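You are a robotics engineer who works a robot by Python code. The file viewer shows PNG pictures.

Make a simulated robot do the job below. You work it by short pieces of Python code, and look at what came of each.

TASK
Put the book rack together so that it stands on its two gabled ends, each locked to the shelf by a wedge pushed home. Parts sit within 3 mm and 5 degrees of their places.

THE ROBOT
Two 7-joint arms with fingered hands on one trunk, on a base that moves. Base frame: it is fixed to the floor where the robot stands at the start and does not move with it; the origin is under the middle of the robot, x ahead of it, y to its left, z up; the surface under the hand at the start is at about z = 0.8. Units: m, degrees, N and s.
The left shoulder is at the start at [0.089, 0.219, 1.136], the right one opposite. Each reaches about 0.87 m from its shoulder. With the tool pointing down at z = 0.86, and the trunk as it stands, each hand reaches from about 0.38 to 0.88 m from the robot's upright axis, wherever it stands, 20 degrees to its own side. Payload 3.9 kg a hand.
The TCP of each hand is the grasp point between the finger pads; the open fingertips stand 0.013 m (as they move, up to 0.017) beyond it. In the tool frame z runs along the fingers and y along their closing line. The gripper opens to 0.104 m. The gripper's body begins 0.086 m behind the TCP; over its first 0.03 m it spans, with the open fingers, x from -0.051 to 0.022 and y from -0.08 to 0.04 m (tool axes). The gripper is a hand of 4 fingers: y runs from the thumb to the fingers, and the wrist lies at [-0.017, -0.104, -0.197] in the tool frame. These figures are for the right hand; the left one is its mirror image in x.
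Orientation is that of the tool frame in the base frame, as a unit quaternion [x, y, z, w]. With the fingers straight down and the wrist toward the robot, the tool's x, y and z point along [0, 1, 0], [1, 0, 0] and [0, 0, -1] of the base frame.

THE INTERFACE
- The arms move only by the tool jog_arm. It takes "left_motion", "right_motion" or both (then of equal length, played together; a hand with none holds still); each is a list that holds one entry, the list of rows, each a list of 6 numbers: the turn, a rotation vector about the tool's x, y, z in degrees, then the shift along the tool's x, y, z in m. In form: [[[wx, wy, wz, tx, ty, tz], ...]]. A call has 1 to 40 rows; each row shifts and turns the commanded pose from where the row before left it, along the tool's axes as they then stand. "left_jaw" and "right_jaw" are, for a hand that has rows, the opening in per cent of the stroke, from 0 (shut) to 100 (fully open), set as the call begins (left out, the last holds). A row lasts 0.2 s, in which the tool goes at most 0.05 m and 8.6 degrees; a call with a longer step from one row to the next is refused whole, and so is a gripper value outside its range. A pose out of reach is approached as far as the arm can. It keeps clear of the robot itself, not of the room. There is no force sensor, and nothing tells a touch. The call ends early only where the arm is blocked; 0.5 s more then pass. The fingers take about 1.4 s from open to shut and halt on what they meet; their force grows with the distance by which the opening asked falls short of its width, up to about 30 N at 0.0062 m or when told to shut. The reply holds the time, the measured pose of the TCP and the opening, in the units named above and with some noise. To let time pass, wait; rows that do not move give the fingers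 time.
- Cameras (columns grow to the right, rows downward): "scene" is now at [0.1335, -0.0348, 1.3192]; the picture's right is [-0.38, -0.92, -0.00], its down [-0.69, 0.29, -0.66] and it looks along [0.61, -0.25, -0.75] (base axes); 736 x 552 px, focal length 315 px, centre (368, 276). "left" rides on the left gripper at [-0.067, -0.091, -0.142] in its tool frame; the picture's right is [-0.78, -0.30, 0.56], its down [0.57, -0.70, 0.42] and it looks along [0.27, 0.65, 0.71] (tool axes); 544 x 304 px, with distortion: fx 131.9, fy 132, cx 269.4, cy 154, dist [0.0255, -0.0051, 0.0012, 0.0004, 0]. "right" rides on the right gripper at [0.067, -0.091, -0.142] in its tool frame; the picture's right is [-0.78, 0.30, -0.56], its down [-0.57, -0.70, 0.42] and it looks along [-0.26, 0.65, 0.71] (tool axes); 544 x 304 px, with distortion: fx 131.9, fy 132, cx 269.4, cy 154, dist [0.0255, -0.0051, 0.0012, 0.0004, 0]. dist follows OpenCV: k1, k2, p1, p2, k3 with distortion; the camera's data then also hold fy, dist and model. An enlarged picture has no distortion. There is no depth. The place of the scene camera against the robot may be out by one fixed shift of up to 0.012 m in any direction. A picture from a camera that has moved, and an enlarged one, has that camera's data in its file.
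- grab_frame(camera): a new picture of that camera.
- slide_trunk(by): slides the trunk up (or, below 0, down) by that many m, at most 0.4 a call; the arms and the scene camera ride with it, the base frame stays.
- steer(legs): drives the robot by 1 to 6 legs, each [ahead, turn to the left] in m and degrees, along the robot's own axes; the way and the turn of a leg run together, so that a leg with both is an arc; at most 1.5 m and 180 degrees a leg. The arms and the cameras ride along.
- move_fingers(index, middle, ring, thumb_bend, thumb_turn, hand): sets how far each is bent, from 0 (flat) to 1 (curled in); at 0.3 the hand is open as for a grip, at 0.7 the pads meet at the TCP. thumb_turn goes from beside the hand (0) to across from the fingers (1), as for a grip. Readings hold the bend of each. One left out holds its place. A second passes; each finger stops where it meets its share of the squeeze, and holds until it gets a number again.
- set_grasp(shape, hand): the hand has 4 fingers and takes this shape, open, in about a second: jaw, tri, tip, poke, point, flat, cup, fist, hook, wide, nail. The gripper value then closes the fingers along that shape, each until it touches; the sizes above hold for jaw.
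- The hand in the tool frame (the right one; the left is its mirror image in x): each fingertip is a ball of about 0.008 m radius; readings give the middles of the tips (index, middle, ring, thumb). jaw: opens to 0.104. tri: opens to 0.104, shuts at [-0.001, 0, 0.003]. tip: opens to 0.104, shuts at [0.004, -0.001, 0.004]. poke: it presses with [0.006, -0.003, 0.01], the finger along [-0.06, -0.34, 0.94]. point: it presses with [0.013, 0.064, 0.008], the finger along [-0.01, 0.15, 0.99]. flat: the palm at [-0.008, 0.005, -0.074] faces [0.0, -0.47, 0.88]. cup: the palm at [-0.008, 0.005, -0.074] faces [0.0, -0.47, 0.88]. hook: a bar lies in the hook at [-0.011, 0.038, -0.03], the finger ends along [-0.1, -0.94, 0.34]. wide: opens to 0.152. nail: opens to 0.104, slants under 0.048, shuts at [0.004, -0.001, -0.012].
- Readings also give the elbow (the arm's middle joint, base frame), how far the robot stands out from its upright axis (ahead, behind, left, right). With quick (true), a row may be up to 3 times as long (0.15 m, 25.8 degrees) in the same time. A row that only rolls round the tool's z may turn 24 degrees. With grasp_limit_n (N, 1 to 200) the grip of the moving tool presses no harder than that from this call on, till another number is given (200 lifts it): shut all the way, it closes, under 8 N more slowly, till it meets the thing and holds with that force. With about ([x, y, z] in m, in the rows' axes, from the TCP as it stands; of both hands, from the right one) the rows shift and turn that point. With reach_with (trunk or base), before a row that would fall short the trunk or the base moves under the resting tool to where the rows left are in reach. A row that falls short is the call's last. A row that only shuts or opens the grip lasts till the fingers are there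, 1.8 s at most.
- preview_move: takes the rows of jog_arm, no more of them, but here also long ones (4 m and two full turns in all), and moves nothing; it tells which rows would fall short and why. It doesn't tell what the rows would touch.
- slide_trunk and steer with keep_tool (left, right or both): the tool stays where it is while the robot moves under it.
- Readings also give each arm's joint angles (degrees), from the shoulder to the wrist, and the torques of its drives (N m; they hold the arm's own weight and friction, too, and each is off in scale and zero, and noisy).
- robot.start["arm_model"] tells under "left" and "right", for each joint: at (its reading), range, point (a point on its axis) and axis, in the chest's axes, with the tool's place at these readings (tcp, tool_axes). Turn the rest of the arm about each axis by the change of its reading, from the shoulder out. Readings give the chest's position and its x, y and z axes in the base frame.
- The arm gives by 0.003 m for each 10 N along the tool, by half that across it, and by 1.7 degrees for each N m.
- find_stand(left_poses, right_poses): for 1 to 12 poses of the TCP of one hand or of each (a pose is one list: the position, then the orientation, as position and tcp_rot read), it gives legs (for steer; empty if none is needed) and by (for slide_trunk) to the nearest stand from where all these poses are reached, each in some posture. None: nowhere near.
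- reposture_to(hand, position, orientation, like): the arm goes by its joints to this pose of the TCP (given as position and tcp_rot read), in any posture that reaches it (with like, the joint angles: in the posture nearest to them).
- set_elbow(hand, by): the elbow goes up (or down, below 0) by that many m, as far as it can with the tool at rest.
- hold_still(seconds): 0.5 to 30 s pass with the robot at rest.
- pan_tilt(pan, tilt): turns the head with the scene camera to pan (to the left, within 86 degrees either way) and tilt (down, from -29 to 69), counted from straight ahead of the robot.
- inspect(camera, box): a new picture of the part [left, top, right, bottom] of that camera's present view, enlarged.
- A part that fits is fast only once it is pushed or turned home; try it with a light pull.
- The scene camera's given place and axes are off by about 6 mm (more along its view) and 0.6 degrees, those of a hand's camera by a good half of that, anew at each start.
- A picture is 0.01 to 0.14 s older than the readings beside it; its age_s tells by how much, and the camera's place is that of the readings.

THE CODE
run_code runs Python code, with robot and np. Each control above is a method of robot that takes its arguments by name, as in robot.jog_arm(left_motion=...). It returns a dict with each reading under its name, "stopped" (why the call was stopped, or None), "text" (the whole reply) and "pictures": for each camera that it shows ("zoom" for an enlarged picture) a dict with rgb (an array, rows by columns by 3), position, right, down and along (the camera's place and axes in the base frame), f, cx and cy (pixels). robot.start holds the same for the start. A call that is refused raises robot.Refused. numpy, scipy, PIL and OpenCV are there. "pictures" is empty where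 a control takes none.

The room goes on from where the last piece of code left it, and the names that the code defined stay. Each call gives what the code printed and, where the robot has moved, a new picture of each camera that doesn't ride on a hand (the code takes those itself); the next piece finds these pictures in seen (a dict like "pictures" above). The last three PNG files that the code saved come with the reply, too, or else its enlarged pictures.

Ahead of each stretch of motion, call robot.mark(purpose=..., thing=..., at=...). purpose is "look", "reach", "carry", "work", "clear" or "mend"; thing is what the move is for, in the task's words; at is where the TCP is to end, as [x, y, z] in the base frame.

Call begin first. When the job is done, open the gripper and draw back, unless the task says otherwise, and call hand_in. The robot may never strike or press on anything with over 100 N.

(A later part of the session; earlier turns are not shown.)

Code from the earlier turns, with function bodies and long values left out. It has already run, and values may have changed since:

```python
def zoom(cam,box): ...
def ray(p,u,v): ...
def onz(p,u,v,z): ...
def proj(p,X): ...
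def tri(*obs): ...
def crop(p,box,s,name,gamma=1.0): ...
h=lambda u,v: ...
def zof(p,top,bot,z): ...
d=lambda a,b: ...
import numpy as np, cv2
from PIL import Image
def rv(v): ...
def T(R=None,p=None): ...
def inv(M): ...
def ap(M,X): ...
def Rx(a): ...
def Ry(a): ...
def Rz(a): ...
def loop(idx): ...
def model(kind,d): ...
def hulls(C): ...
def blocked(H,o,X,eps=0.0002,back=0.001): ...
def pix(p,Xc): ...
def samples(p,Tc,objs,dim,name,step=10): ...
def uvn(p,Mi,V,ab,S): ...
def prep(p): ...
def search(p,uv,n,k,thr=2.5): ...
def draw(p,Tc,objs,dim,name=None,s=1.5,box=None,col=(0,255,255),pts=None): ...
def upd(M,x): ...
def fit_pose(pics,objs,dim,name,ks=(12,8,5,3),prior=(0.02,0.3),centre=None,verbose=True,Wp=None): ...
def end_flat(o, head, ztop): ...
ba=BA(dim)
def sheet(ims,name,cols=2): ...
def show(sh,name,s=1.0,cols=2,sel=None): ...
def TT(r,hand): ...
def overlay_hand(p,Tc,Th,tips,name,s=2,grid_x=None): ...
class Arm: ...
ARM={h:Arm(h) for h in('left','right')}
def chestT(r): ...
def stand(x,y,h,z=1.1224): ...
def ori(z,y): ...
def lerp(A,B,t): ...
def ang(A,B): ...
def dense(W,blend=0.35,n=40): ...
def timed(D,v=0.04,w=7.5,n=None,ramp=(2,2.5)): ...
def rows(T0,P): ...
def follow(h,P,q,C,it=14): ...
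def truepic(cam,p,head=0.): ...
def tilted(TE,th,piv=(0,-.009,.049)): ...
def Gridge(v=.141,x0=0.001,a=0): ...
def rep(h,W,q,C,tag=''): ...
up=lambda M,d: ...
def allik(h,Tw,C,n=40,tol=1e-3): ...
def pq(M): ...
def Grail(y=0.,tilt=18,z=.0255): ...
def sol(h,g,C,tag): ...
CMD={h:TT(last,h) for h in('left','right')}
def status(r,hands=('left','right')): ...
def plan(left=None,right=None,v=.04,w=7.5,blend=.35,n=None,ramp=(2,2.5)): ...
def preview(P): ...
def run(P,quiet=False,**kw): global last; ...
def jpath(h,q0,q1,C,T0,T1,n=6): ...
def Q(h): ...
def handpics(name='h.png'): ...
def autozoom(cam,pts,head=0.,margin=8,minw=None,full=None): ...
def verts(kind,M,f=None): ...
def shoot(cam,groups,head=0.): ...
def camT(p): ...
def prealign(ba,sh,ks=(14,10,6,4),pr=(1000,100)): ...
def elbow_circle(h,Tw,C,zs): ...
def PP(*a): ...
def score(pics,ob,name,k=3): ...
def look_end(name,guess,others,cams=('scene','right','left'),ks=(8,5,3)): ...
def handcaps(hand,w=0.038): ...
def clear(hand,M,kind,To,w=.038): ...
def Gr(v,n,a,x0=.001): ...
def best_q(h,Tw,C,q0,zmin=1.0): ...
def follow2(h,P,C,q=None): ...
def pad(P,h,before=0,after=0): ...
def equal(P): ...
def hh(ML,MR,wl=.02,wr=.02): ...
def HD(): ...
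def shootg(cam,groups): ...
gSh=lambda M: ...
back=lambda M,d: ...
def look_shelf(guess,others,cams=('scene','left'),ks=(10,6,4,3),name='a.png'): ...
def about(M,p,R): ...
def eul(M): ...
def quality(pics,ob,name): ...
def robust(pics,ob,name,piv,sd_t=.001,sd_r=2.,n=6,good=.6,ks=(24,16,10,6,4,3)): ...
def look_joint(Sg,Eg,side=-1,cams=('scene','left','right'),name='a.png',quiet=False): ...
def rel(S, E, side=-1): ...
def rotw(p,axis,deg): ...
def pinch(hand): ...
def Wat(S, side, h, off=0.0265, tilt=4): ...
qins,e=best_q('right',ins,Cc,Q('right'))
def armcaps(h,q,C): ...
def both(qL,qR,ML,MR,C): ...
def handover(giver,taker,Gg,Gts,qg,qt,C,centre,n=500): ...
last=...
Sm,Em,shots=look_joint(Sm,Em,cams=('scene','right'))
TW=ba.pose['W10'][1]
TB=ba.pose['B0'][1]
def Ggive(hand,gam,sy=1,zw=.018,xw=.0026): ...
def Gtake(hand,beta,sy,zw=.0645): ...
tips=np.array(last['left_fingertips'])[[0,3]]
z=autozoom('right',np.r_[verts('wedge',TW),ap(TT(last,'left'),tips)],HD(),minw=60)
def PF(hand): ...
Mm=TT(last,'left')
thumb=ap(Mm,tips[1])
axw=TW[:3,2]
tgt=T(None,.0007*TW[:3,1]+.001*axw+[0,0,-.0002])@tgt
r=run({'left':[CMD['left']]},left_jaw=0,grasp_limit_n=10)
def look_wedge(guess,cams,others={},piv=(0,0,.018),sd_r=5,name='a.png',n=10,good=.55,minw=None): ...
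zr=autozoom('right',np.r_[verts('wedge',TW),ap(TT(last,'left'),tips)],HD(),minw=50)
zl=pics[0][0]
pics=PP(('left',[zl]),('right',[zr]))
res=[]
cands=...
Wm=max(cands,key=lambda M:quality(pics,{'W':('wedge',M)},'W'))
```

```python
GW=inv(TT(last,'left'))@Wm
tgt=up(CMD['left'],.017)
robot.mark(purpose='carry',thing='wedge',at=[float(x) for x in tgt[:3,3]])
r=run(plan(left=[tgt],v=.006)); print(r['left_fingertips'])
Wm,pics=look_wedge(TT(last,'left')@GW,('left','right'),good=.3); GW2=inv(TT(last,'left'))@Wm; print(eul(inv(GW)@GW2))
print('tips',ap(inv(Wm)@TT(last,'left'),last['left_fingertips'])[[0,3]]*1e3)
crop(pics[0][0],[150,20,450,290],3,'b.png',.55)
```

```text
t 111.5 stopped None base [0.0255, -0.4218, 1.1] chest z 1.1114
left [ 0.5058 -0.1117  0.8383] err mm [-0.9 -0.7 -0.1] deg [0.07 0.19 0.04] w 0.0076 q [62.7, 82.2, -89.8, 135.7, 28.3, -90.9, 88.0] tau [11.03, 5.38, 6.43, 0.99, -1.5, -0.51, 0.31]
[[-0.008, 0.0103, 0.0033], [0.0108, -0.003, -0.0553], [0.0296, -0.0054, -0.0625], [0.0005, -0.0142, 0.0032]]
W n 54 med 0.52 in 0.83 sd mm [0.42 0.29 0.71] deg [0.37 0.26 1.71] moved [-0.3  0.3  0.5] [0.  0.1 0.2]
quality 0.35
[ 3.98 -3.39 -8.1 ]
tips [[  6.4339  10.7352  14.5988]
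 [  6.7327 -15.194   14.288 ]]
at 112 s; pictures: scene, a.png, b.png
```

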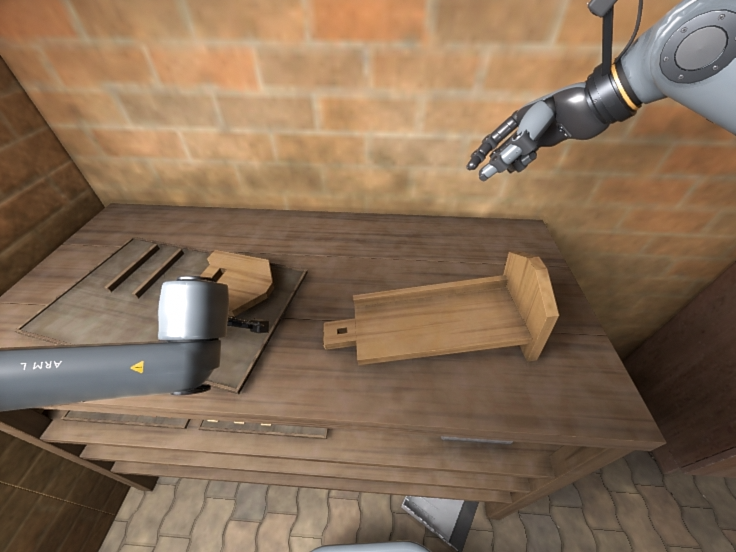

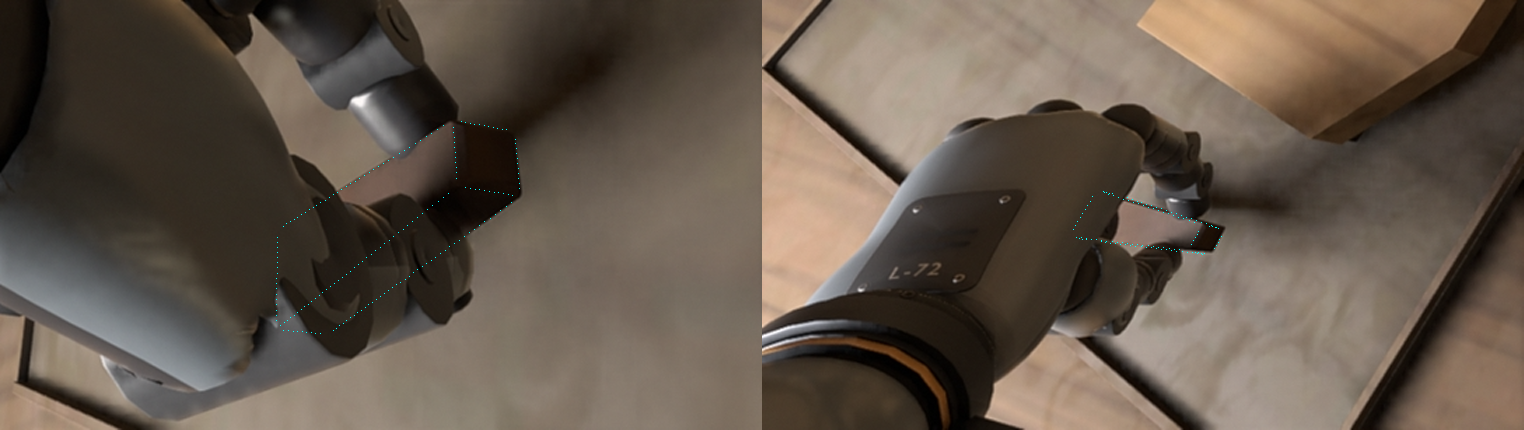

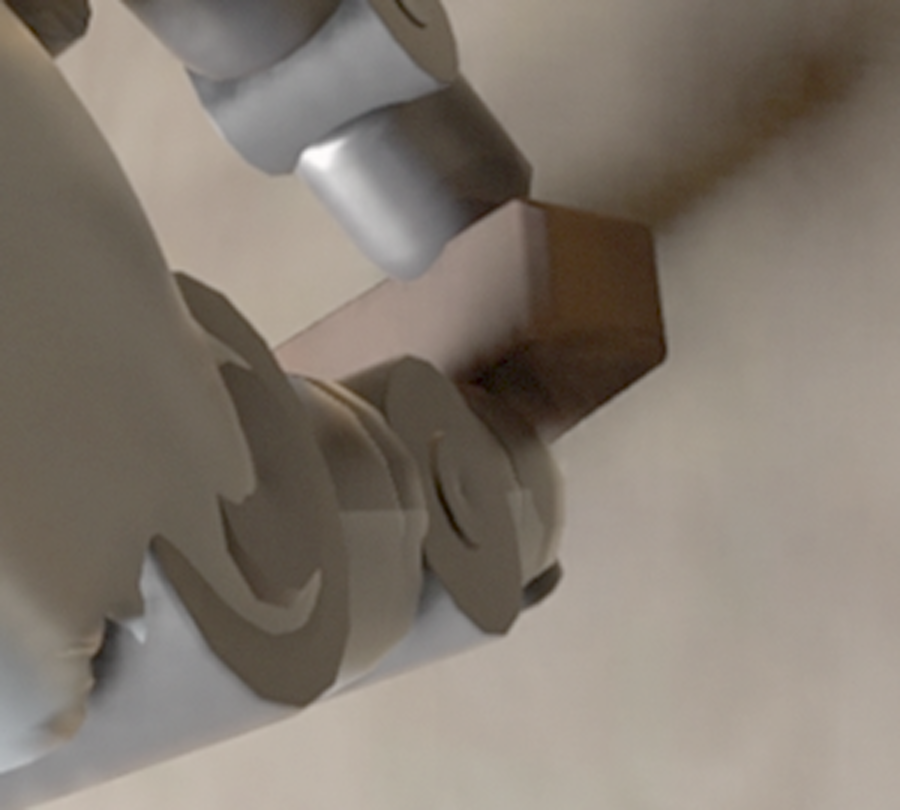

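```python
bx=[235,150,315,195]
z1=zoom('left',bx); last=r=robot.hold_still(seconds=2); z2=zoom('left',bx)
print(r['left_gripper_width'],r['left_fingertips'])
d=np.abs(z1['rgb'].astype(int)-z2['rgb']).sum(2); 
sheet([z1['rgb'],z2['rgb'],np.repeat(np.clip(d*3,0,255).astype(np.uint8)[...,None],3,2)],'a.png')
pics2=PP(('left',[z2])); 
W1_=fit_pose(PP(('left',[z1])),{'W':('wedge',Wm)},ba.dim,'W',ks=(4,3),prior=(.0003,.01),centre=[0,0,.018]); W2_=fit_pose(pics2,{'W':('wedge',Wm)},ba.dim,'W',ks=(4,3),prior=(.0003,.01),centre=[0,0,.018])
```

```text
0.0076 [[-0.008, 0.0103, 0.0033], [0.0108, -0.003, -0.0553], [0.0296, -0.0054, -0.0625], [0.0005, -0.0142, 0.0032]]
W n 39 med 0.36 in 0.87 sd mm [0.17 0.13 0.26] deg [0.26 0.2  0.74] moved [ 0.   0.1 -0.1] [-0.9 -0.   0.2]
W n 37 med 0.31 in 0.86 sd mm [0.18 0.14 0.3 ] deg [0.26 0.19 0.67] moved [ 0.   0.1 -0.1] [-0.7 -0.   0.2]
at 114 s; pictures: scene, a.png
```

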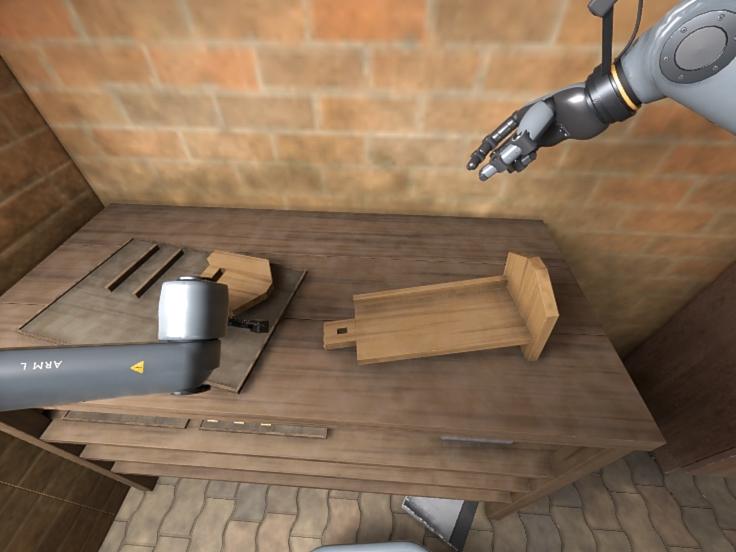

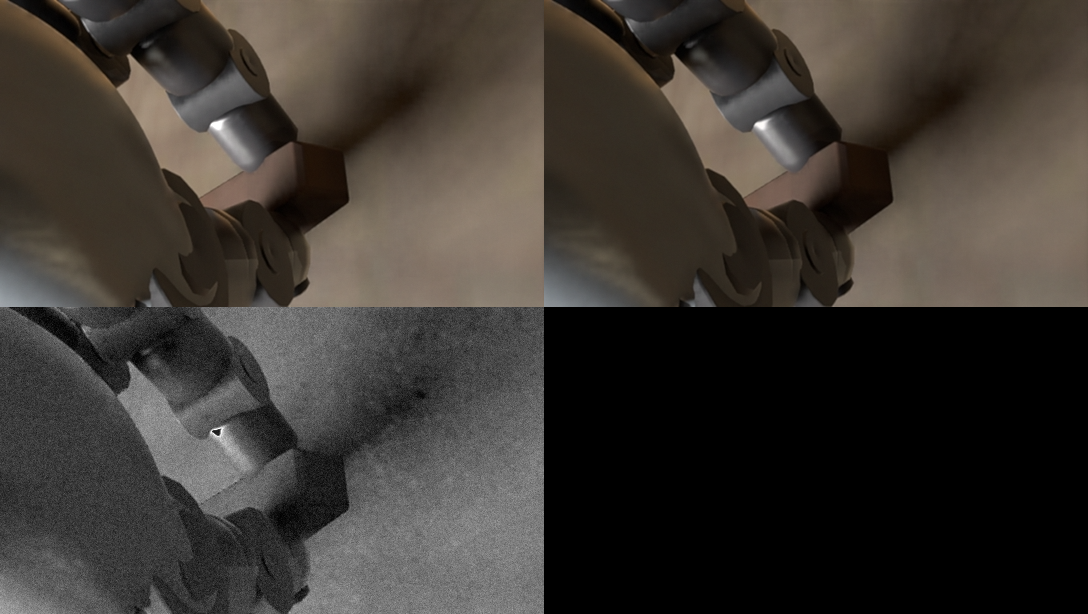

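```python
GW=GW2; Cc=chestT(last); Gg=inv(GW)
HO=handover('left','right',Gg,[Gtake('right',28,-1)],Q('left'),(Q('right')+qins)/2,Cc,[.55,-.46,1.0],300)
```

```text
3.13 head dir [ 0.17 -0.56  0.81] thick [-0.98 -0.21  0.06] at [ 0.56 -0.54  1.03] y_t -1 [ 52  38 -79 117 -47 -49 -14] [ 26  64  -5 118 102 -66  66] cl 0.058 vis 0.046 m 26 low 0.90
3.8 head dir [ 0.48 -0.49  0.73] thick [-0.8  -0.58  0.15] at [ 0.6  -0.44  1.  ] y_t -1 [ 57  41 -84 120 -31 -74 -19] [ 52  44 -24  86 111 -80  47] cl 0.058 vis 0.046 m 24 low 0.90
3.97 head dir [ 0.42 -0.67  0.61] thick [-0.9  -0.2   0.39] at [ 0.62 -0.42  0.96] y_t -1 [ 58  66 -82 124 -22 -28 -10] [ 40  44 -25  99  95 -65  79] cl 0.058 vis 0.028 m 20 low 0.90
6.96 head dir [ 0.61 -0.66  0.43] thick [0.08 0.6  0.8 ] at [ 0.6  -0.42  0.99] y_t -1 [ 47  50 -51  80 -20  65  48] [ 98  50 -82  78 134 -90 146] cl 0.058 vis 0.026 m 25 low 0.93
at 114 s; pictures: none, as the robot has not moved
```

```python
ho=HO[0]; Who=ho[1]; Gt=ho[2]; qgive,qtake=ho[3],ho[4]
ML=Who@Gg; MR=back(Who@Gt,.035)
l1=up(CMD['left'],.06); ql1,_=ARM['left'].ik(inv(Cc)@l1,Q('left'),centre=0)
WL=[l1]+jpath('left',ql1,qgive,Cc,l1,ML,6)
P=plan(left=WL,right=[MR],blend=.6,v=.035,w=7.5)
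def lowest(h,M):
    X,R=handcaps(h,.012); return (ap(M,X)[:,2]-R).min()
print([round(lowest('left',a),2) for a in P['left']][::2]); print([round(1e3*hh(a,b)) for a,b in zip(P['left'],P['right'])][::2])
print([round(1e3*min(clear('left',b,'end',TB,.012),clear('left',b,'shelf',Sm,.012),clear('left',b,'end',Em,.012))) for b in P['left']][::2],[round(1e3*clear('right',b,'end',Em,.03)) for b in P['right']][::2])
print(np.round([ap(a@GW,[0,0,.04]) for a in P['left']][::3],2))
pv=preview(P)
if 'every row is in reach' in pv:
    robot.mark(purpose='carry',thing='wedge',at=[float(x) for x in ML[:3,3]])
    r=run(P); print(r['left_fingertips'],r['right_fingertips'])
    Wm,pics=look_wedge(TT(last,'left')@GW,('scene','left','right'),good=.5); GW2=inv(TT(last,'left'))@Wm; print(eul(inv(GW)@GW2))
```

```text
[np.float64(0.83), np.float64(0.88), np.float64(0.89), np.float64(0.89), np.float64(0.89), np.float64(0.9), np.float64(0.9), np.float64(0.9), np.float64(0.9), np.float64(0.89), np.float64(0.89), np.float64(0.89), np.float64(0.89), np.float64(0.9)]
[342, 326, 307, 290, 283, 265, 249, 208, 185, 150, 113, 97, 67, 41]
[18, 44, 46, 50, 52, 60, 63, 47, 41, 34, 22, 17, 15, 19] [118, 116, 113, 110, 107, 104, 101, 98, 95, 92, 89, 86, 83, 81]
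[[ 0.51 -0.09  0.83]
 [ 0.54 -0.12  0.89]
 [ 0.58 -0.18  0.9 ]
 [ 0.6  -0.22  0.9 ]
 [ 0.62 -0.26  0.92]
 [ 0.63 -0.33  0.94]
 [ 0.63 -0.38  0.96]
 [ 0.62 -0.42  0.98]
 [ 0.59 -0.5   1.01]
 [ 0.56 -0.54  1.03]]
{'left': 28, 'right': 28} every row is in reach
left fingertips at the last pose, as now bent (base frame): [[0.552, -0.534, 1.005], [0.49, -0.522, 1.005], [0.475, -0.525, 1.019], [0.547, -0.513, 1.019]]
right fingertips at the last pose, as now bent (base frame): [[0.594, -0.575, 1.067], [0.581, -0.631, 1.08], [0.575, -0.648, 1.069], [0.552, -0.586, 1.073]]
t 119.5 stopped None base [0.0255, -0.4218, 1.1] chest z 1.1128
left [ 0.5449 -0.5271  1.0142] err mm [-0.4 -2.   0. ] deg [ 0.01  0.15 -0.12] w 0.0066 q [91.0, 40.1, -112.0, 118.2, -38.5, -67.9, 16.5] tau [13.14, 3.7, 7.37, -0.05, -0.73, -0.8, 0.27]
right [ 0.5741 -0.5859  1.0676] err mm [-2.1  0.6  1.7] deg [-0.09 -0.1  -0.39] w 0.027 q [33.3, 83.0, -15.9, 114.0, 120.7, -55.5, 57.5] tau [17.24, 9.95, 7.6, 0.26, -0.45, 0.84, 0.04]
[[-0.008, 0.0103, 0.0033], [0.0108, -0.003, -0.0553], [0.0296, -0.0054, -0.0625], [0.0005, -0.0142, 0.0032]] [[0.0089, 0.0201, 0.0047], [-0.011, -0.0021, -0.0464], [-0.0303, -0.0069, -0.0548], [0.0003, -0.0223, 0.0034]]
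W n 143 med 0.55 in 0.92 sd mm [0.12 0.09 0.09] deg [0.16 0.16 0.47] moved [ 0. -0. -0.] [-0.  -0.  -0.1]
quality 0.53
[ 2.74  2.65 -0.33]
at 120 s; pictures: scene
```

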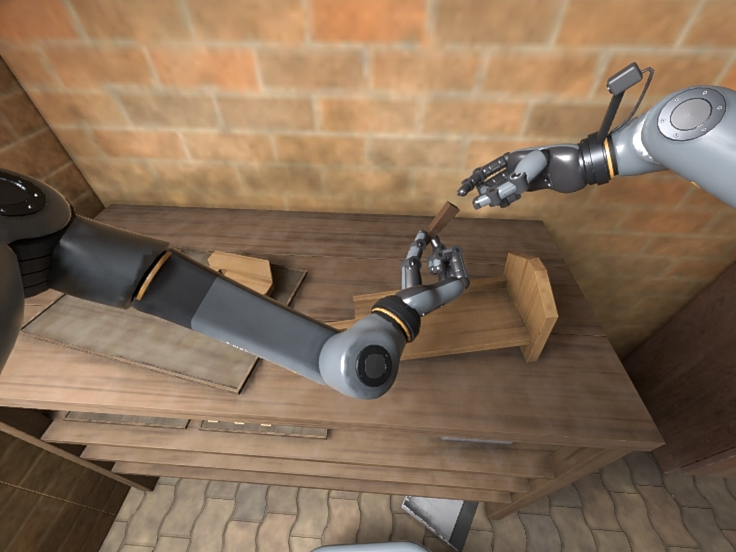

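```python
GW=GW2
sheet([draw(p,Tc,{'W':('wedge',Wm)},ba.dim,None,1.2) for p,Tc in pics],'w1.png')
CMD['right']=TT(last,'right')
Gt=Gtake('right',28,-1,zw=.0635); MR=Wm@Gt
print('tips in wedge frame',ap(Gt,last['right_fingertips'])[[0,3]]*1e3)
P=plan(right=[back(MR,.015),MR],v=.008,blend=.5); pv=preview(P)
if 'every row is in reach' in pv:
    robot.mark(purpose='reach',thing='wedge',at=[float(x) for x in MR[:3,3]])
    r=run(P)
    Wm,pics=look_wedge(TT(last,'left')@GW,('scene','left','right'),good=.4,name='w2.png')
    print('tips in wedge frame',ap(inv(Wm)@TT(r,'right'),r['right_fingertips'])[[0,3]]*1e3)
```

```text
tips in wedge frame [[-22.2074   0.1734  62.258 ]
 [ 20.7864  -0.8285  67.1506]]
{'right': 7} every row is in reach
right fingertips at the last pose, as now bent (base frame): [[0.582, -0.545, 1.052], [0.568, -0.6, 1.066], [0.562, -0.617, 1.055], [0.541, -0.555, 1.057]]
t 121.1 stopped None base [0.0255, -0.4218, 1.1] chest z 1.1128
right [ 0.5627 -0.5554  1.0515] err mm [-0.1 -0.  -0.5] deg [0.37 0.43 0.2 ] w 0.027 q [32.9, 84.3, -18.9, 121.7, 113.4, -48.6, 63.9] tau [17.91, 9.37, 7.56, -0.19, -0.74, 0.9, 0.17]
W n 132 med 0.53 in 0.93 sd mm [0.12 0.09 0.1 ] deg [0.17 0.16 0.44] moved [-0.  0. -0.] [-0.  0. -0.]
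quality 0.47
tips in wedge frame [[-20.5124  -0.6671  62.9211]
 [ 22.5768  -1.8381  66.8394]]
at 121 s; pictures: scene, w1.png
```

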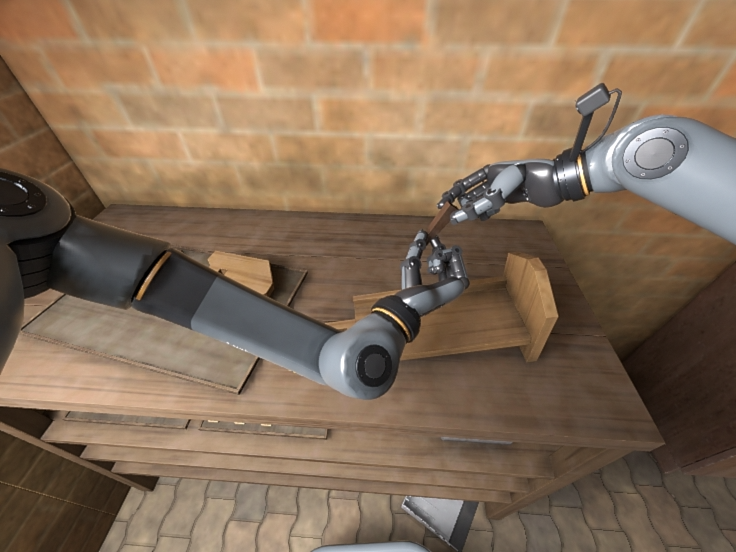

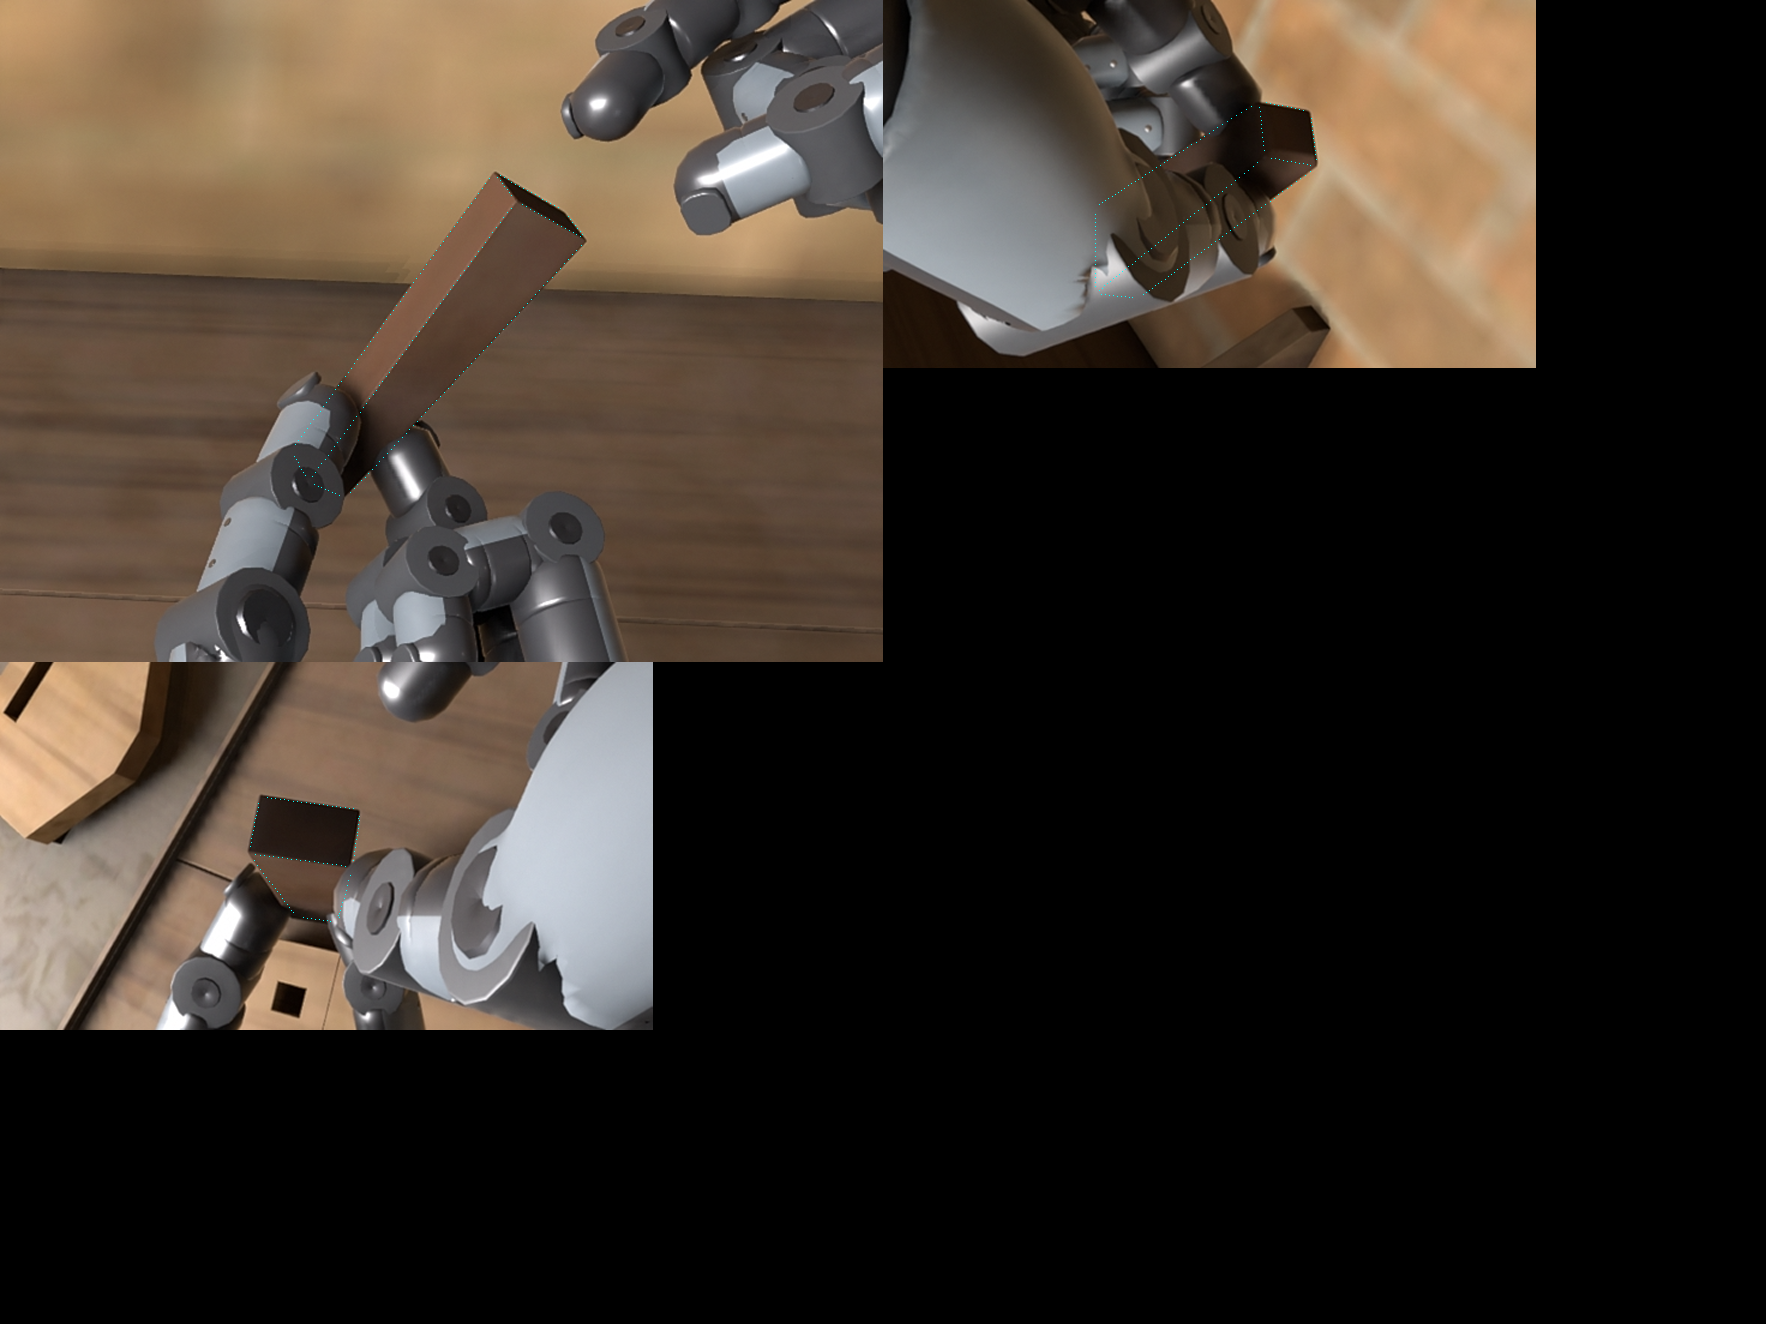

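View /workdir/runs/start0/w2.png

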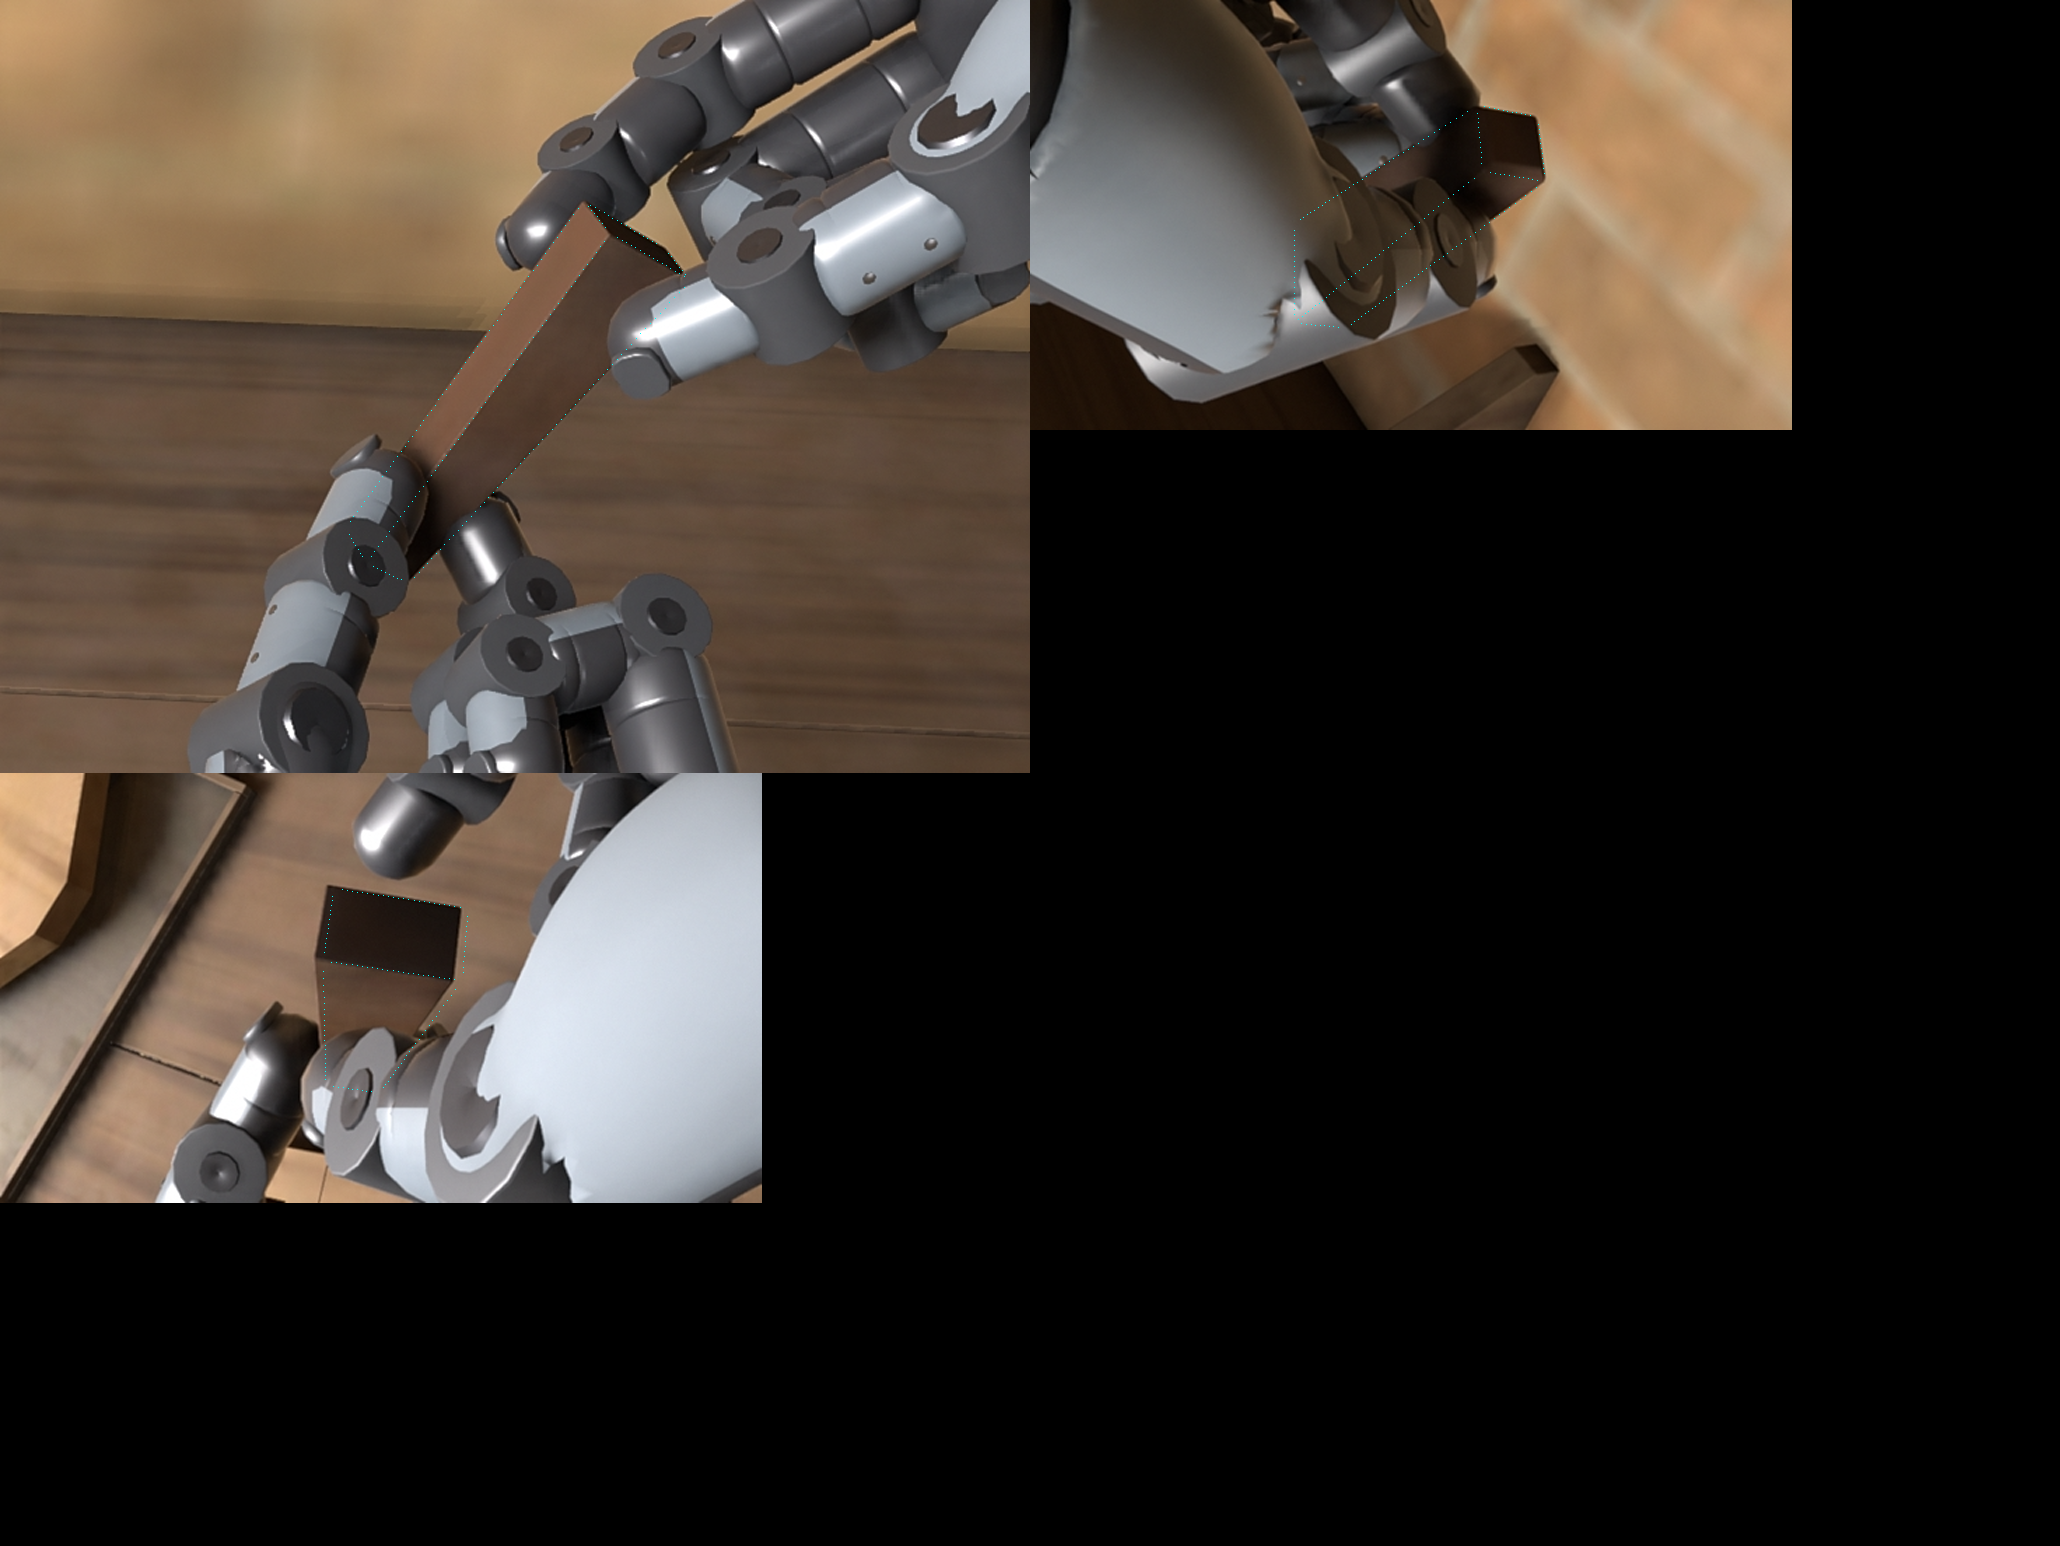

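```python
def sheet(ims,name,cols=2):
    h=max(i.shape[0] for i in ims);w=max(i.shape[1] for i in ims);rows_=-(-len(ims)//cols)
    hs=[max(i.shape[0] for i in ims[r*cols:(r+1)*cols]) for r in range(rows_)]
    M=np.zeros((sum(hs),min(cols,len(ims))*w,3),np.uint8)
    for k,i in enumerate(ims): y=sum(hs[:k//cols]); M[y:y+i.shape[0],k%cols*w:k%cols*w+i.shape[1]]=i
    s=min(1,1800/max(M.shape[:2])); 
    if s<1: M=cv2.resize(M,None,fx=s,fy=s,interpolation=cv2.INTER_AREA)
    Image.fromarray(M).save(name)
r=run({'right':[CMD['right']]},right_jaw=0,grasp_limit_n=15)
Wm,pics=look_wedge(Wm,('scene','left','right'),good=.4,piv=(0,0,.04),sd_r=3)
print('right tips',ap(inv(Wm)@TT(r,'right'),r['right_fingertips'])[[0,3]]*1e3,'left tips',ap(inv(Wm)@TT(r,'left'),r['left_fingertips'])[[0,3]]*1e3)
```

```text
t 122.8 stopped None base [0.0255, -0.4218, 1.1] chest z 1.1128
right [ 0.5628 -0.5556  1.0519] err mm [-0.  -0.2 -0.1] deg [0.35 0.51 0.06] w 0.0069 q [32.9, 84.4, -18.8, 121.7, 113.5, -48.7, 64.0] tau [17.48, 10.03, 7.52, -0.5, -0.77, 0.77, 0.02]
W n 135 med 0.34 in 0.93 sd mm [0.07 0.05 0.1 ] deg [0.1  0.18 0.38] moved [ 0.1 -0.   0. ] [ 0.   0.2 -0.3]
quality 0.47
right tips [[-10.4917  -0.6907  65.2567]
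 [ 11.4487   1.9738  65.5506]] left tips [[  5.8703  11.8306  15.2686]
 [  4.3972 -13.6958  14.8526]]
at 123 s; pictures: scene, a.png
```

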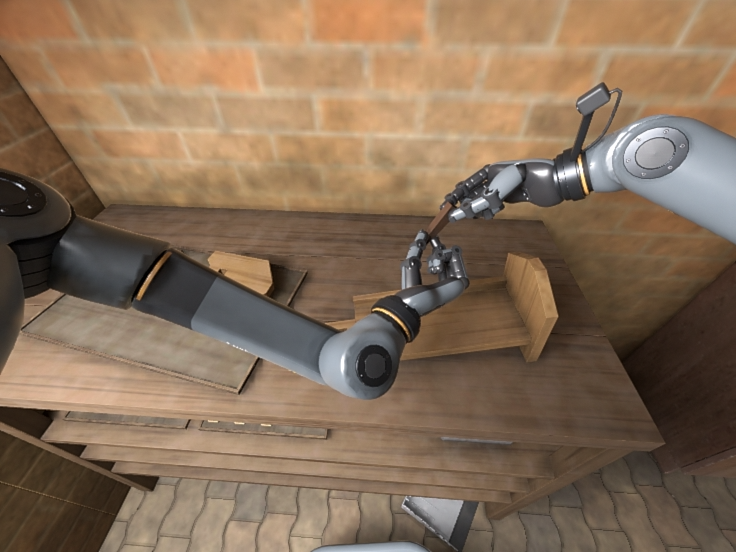

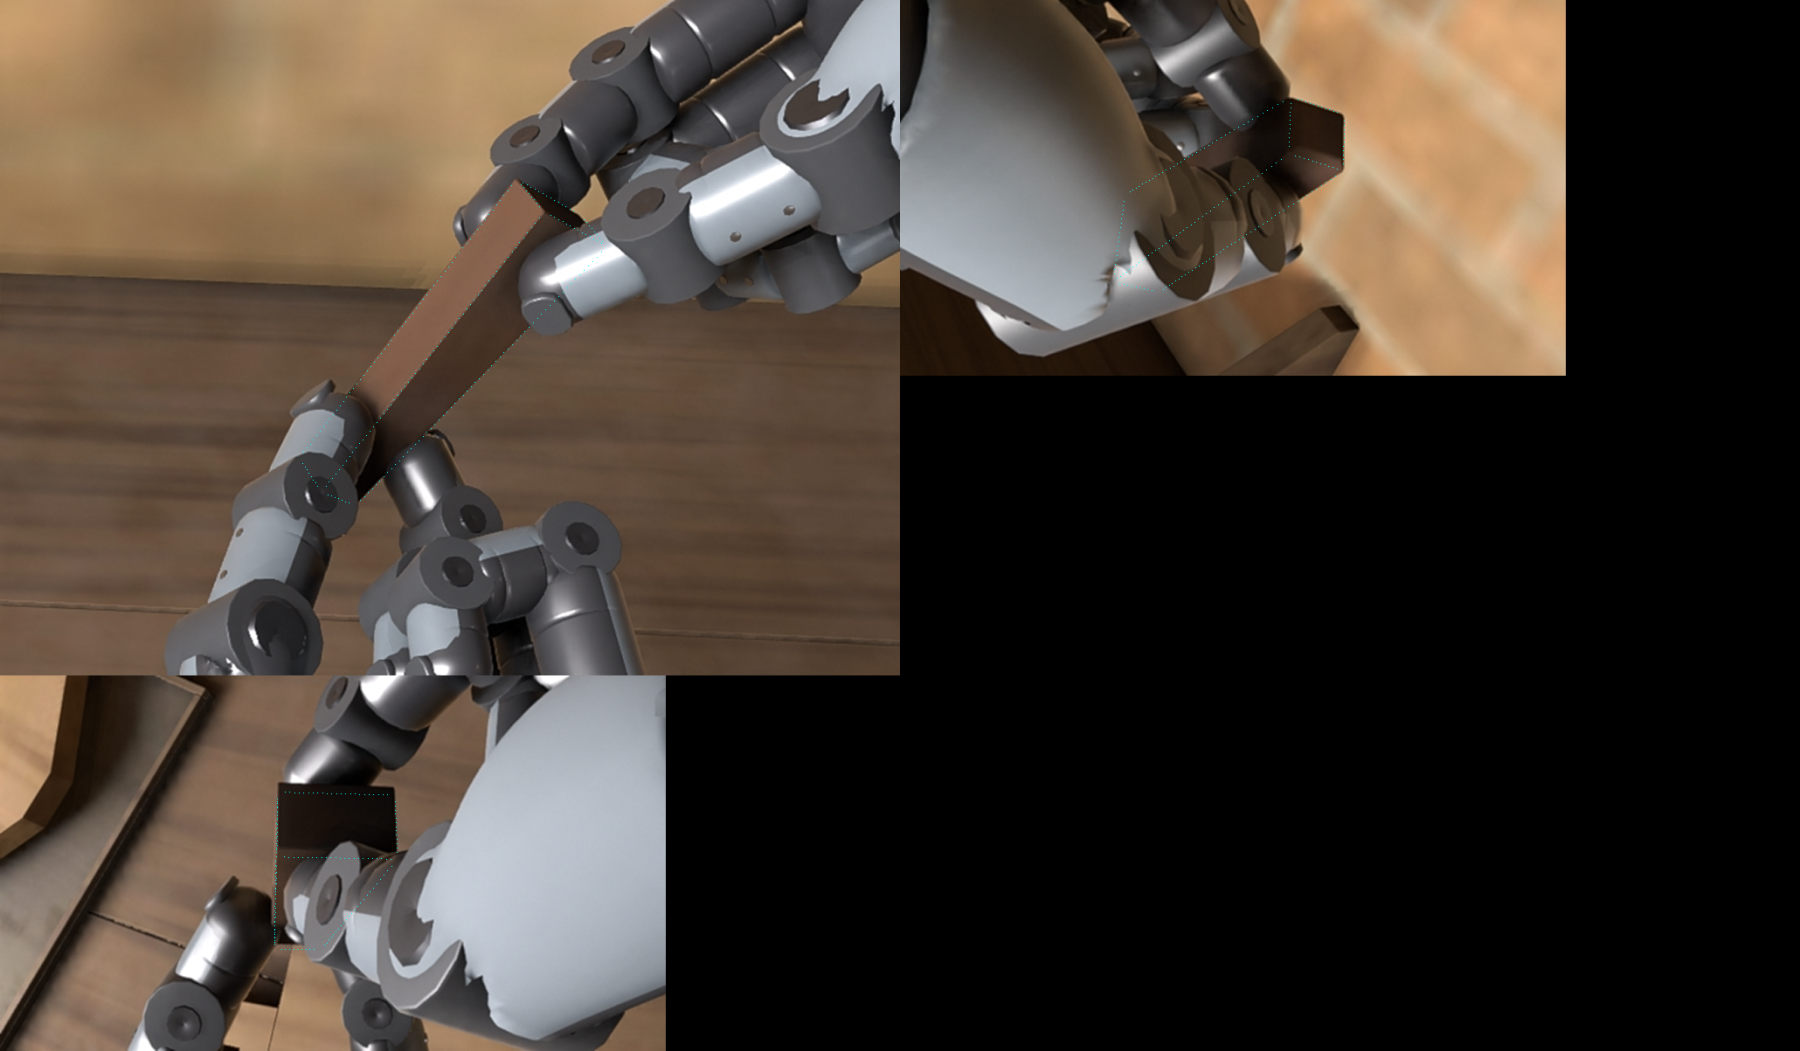

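```python
robot.mark(purpose='clear',thing='wedge',at=last['left_position'])
r=run({'left':[CMD['left']]},left_jaw=34)
Wm,pics=look_wedge(Wm,('scene','left','right'),good=.45,piv=(0,0,.064),sd_r=3)
print('right tips',ap(inv(Wm)@TT(r,'right'),r['right_fingertips'])[[0,3]]*1e3,r['right_gripper_width'])
GWr=inv(TT(r,'right'))@Wm
Ws_=fit_pose(pics[:1],{'W':('wedge',Wm)},ba.dim,'W',ks=(4,3),centre=[0,0,0])
```

```text
t 124.6 stopped None base [0.0255, -0.4218, 1.1] chest z 1.1128
left [ 0.5451 -0.527   1.0141] err mm [-0.2 -1.9 -0.1] deg [-0.07  0.26 -0.2 ] w 0.0319 q [90.9, 40.1, -111.9, 118.2, -38.5, -67.8, 16.6] tau [13.25, 3.02, 6.92, 0.01, -0.68, -0.85, 0.23]
W n 175 med 0.36 in 0.94 sd mm [0.1  0.05 0.15] deg [0.1  0.15 0.3 ] moved [-0.  0. -0.] [-0.  -0.1  0.1]
quality 0.59
right tips [[-10.274    0.082   65.7521]
 [ 11.3676   0.0785  66.393 ]] 0.0065
W n 95 med 0.13 in 1.0 sd mm [0.67 0.82 0.31] deg [0.52 0.46 0.36] moved [ 3.1 -4.   1.1] [0.3 0.3 0.7]
at 125 s; pictures: scene, a.png
```

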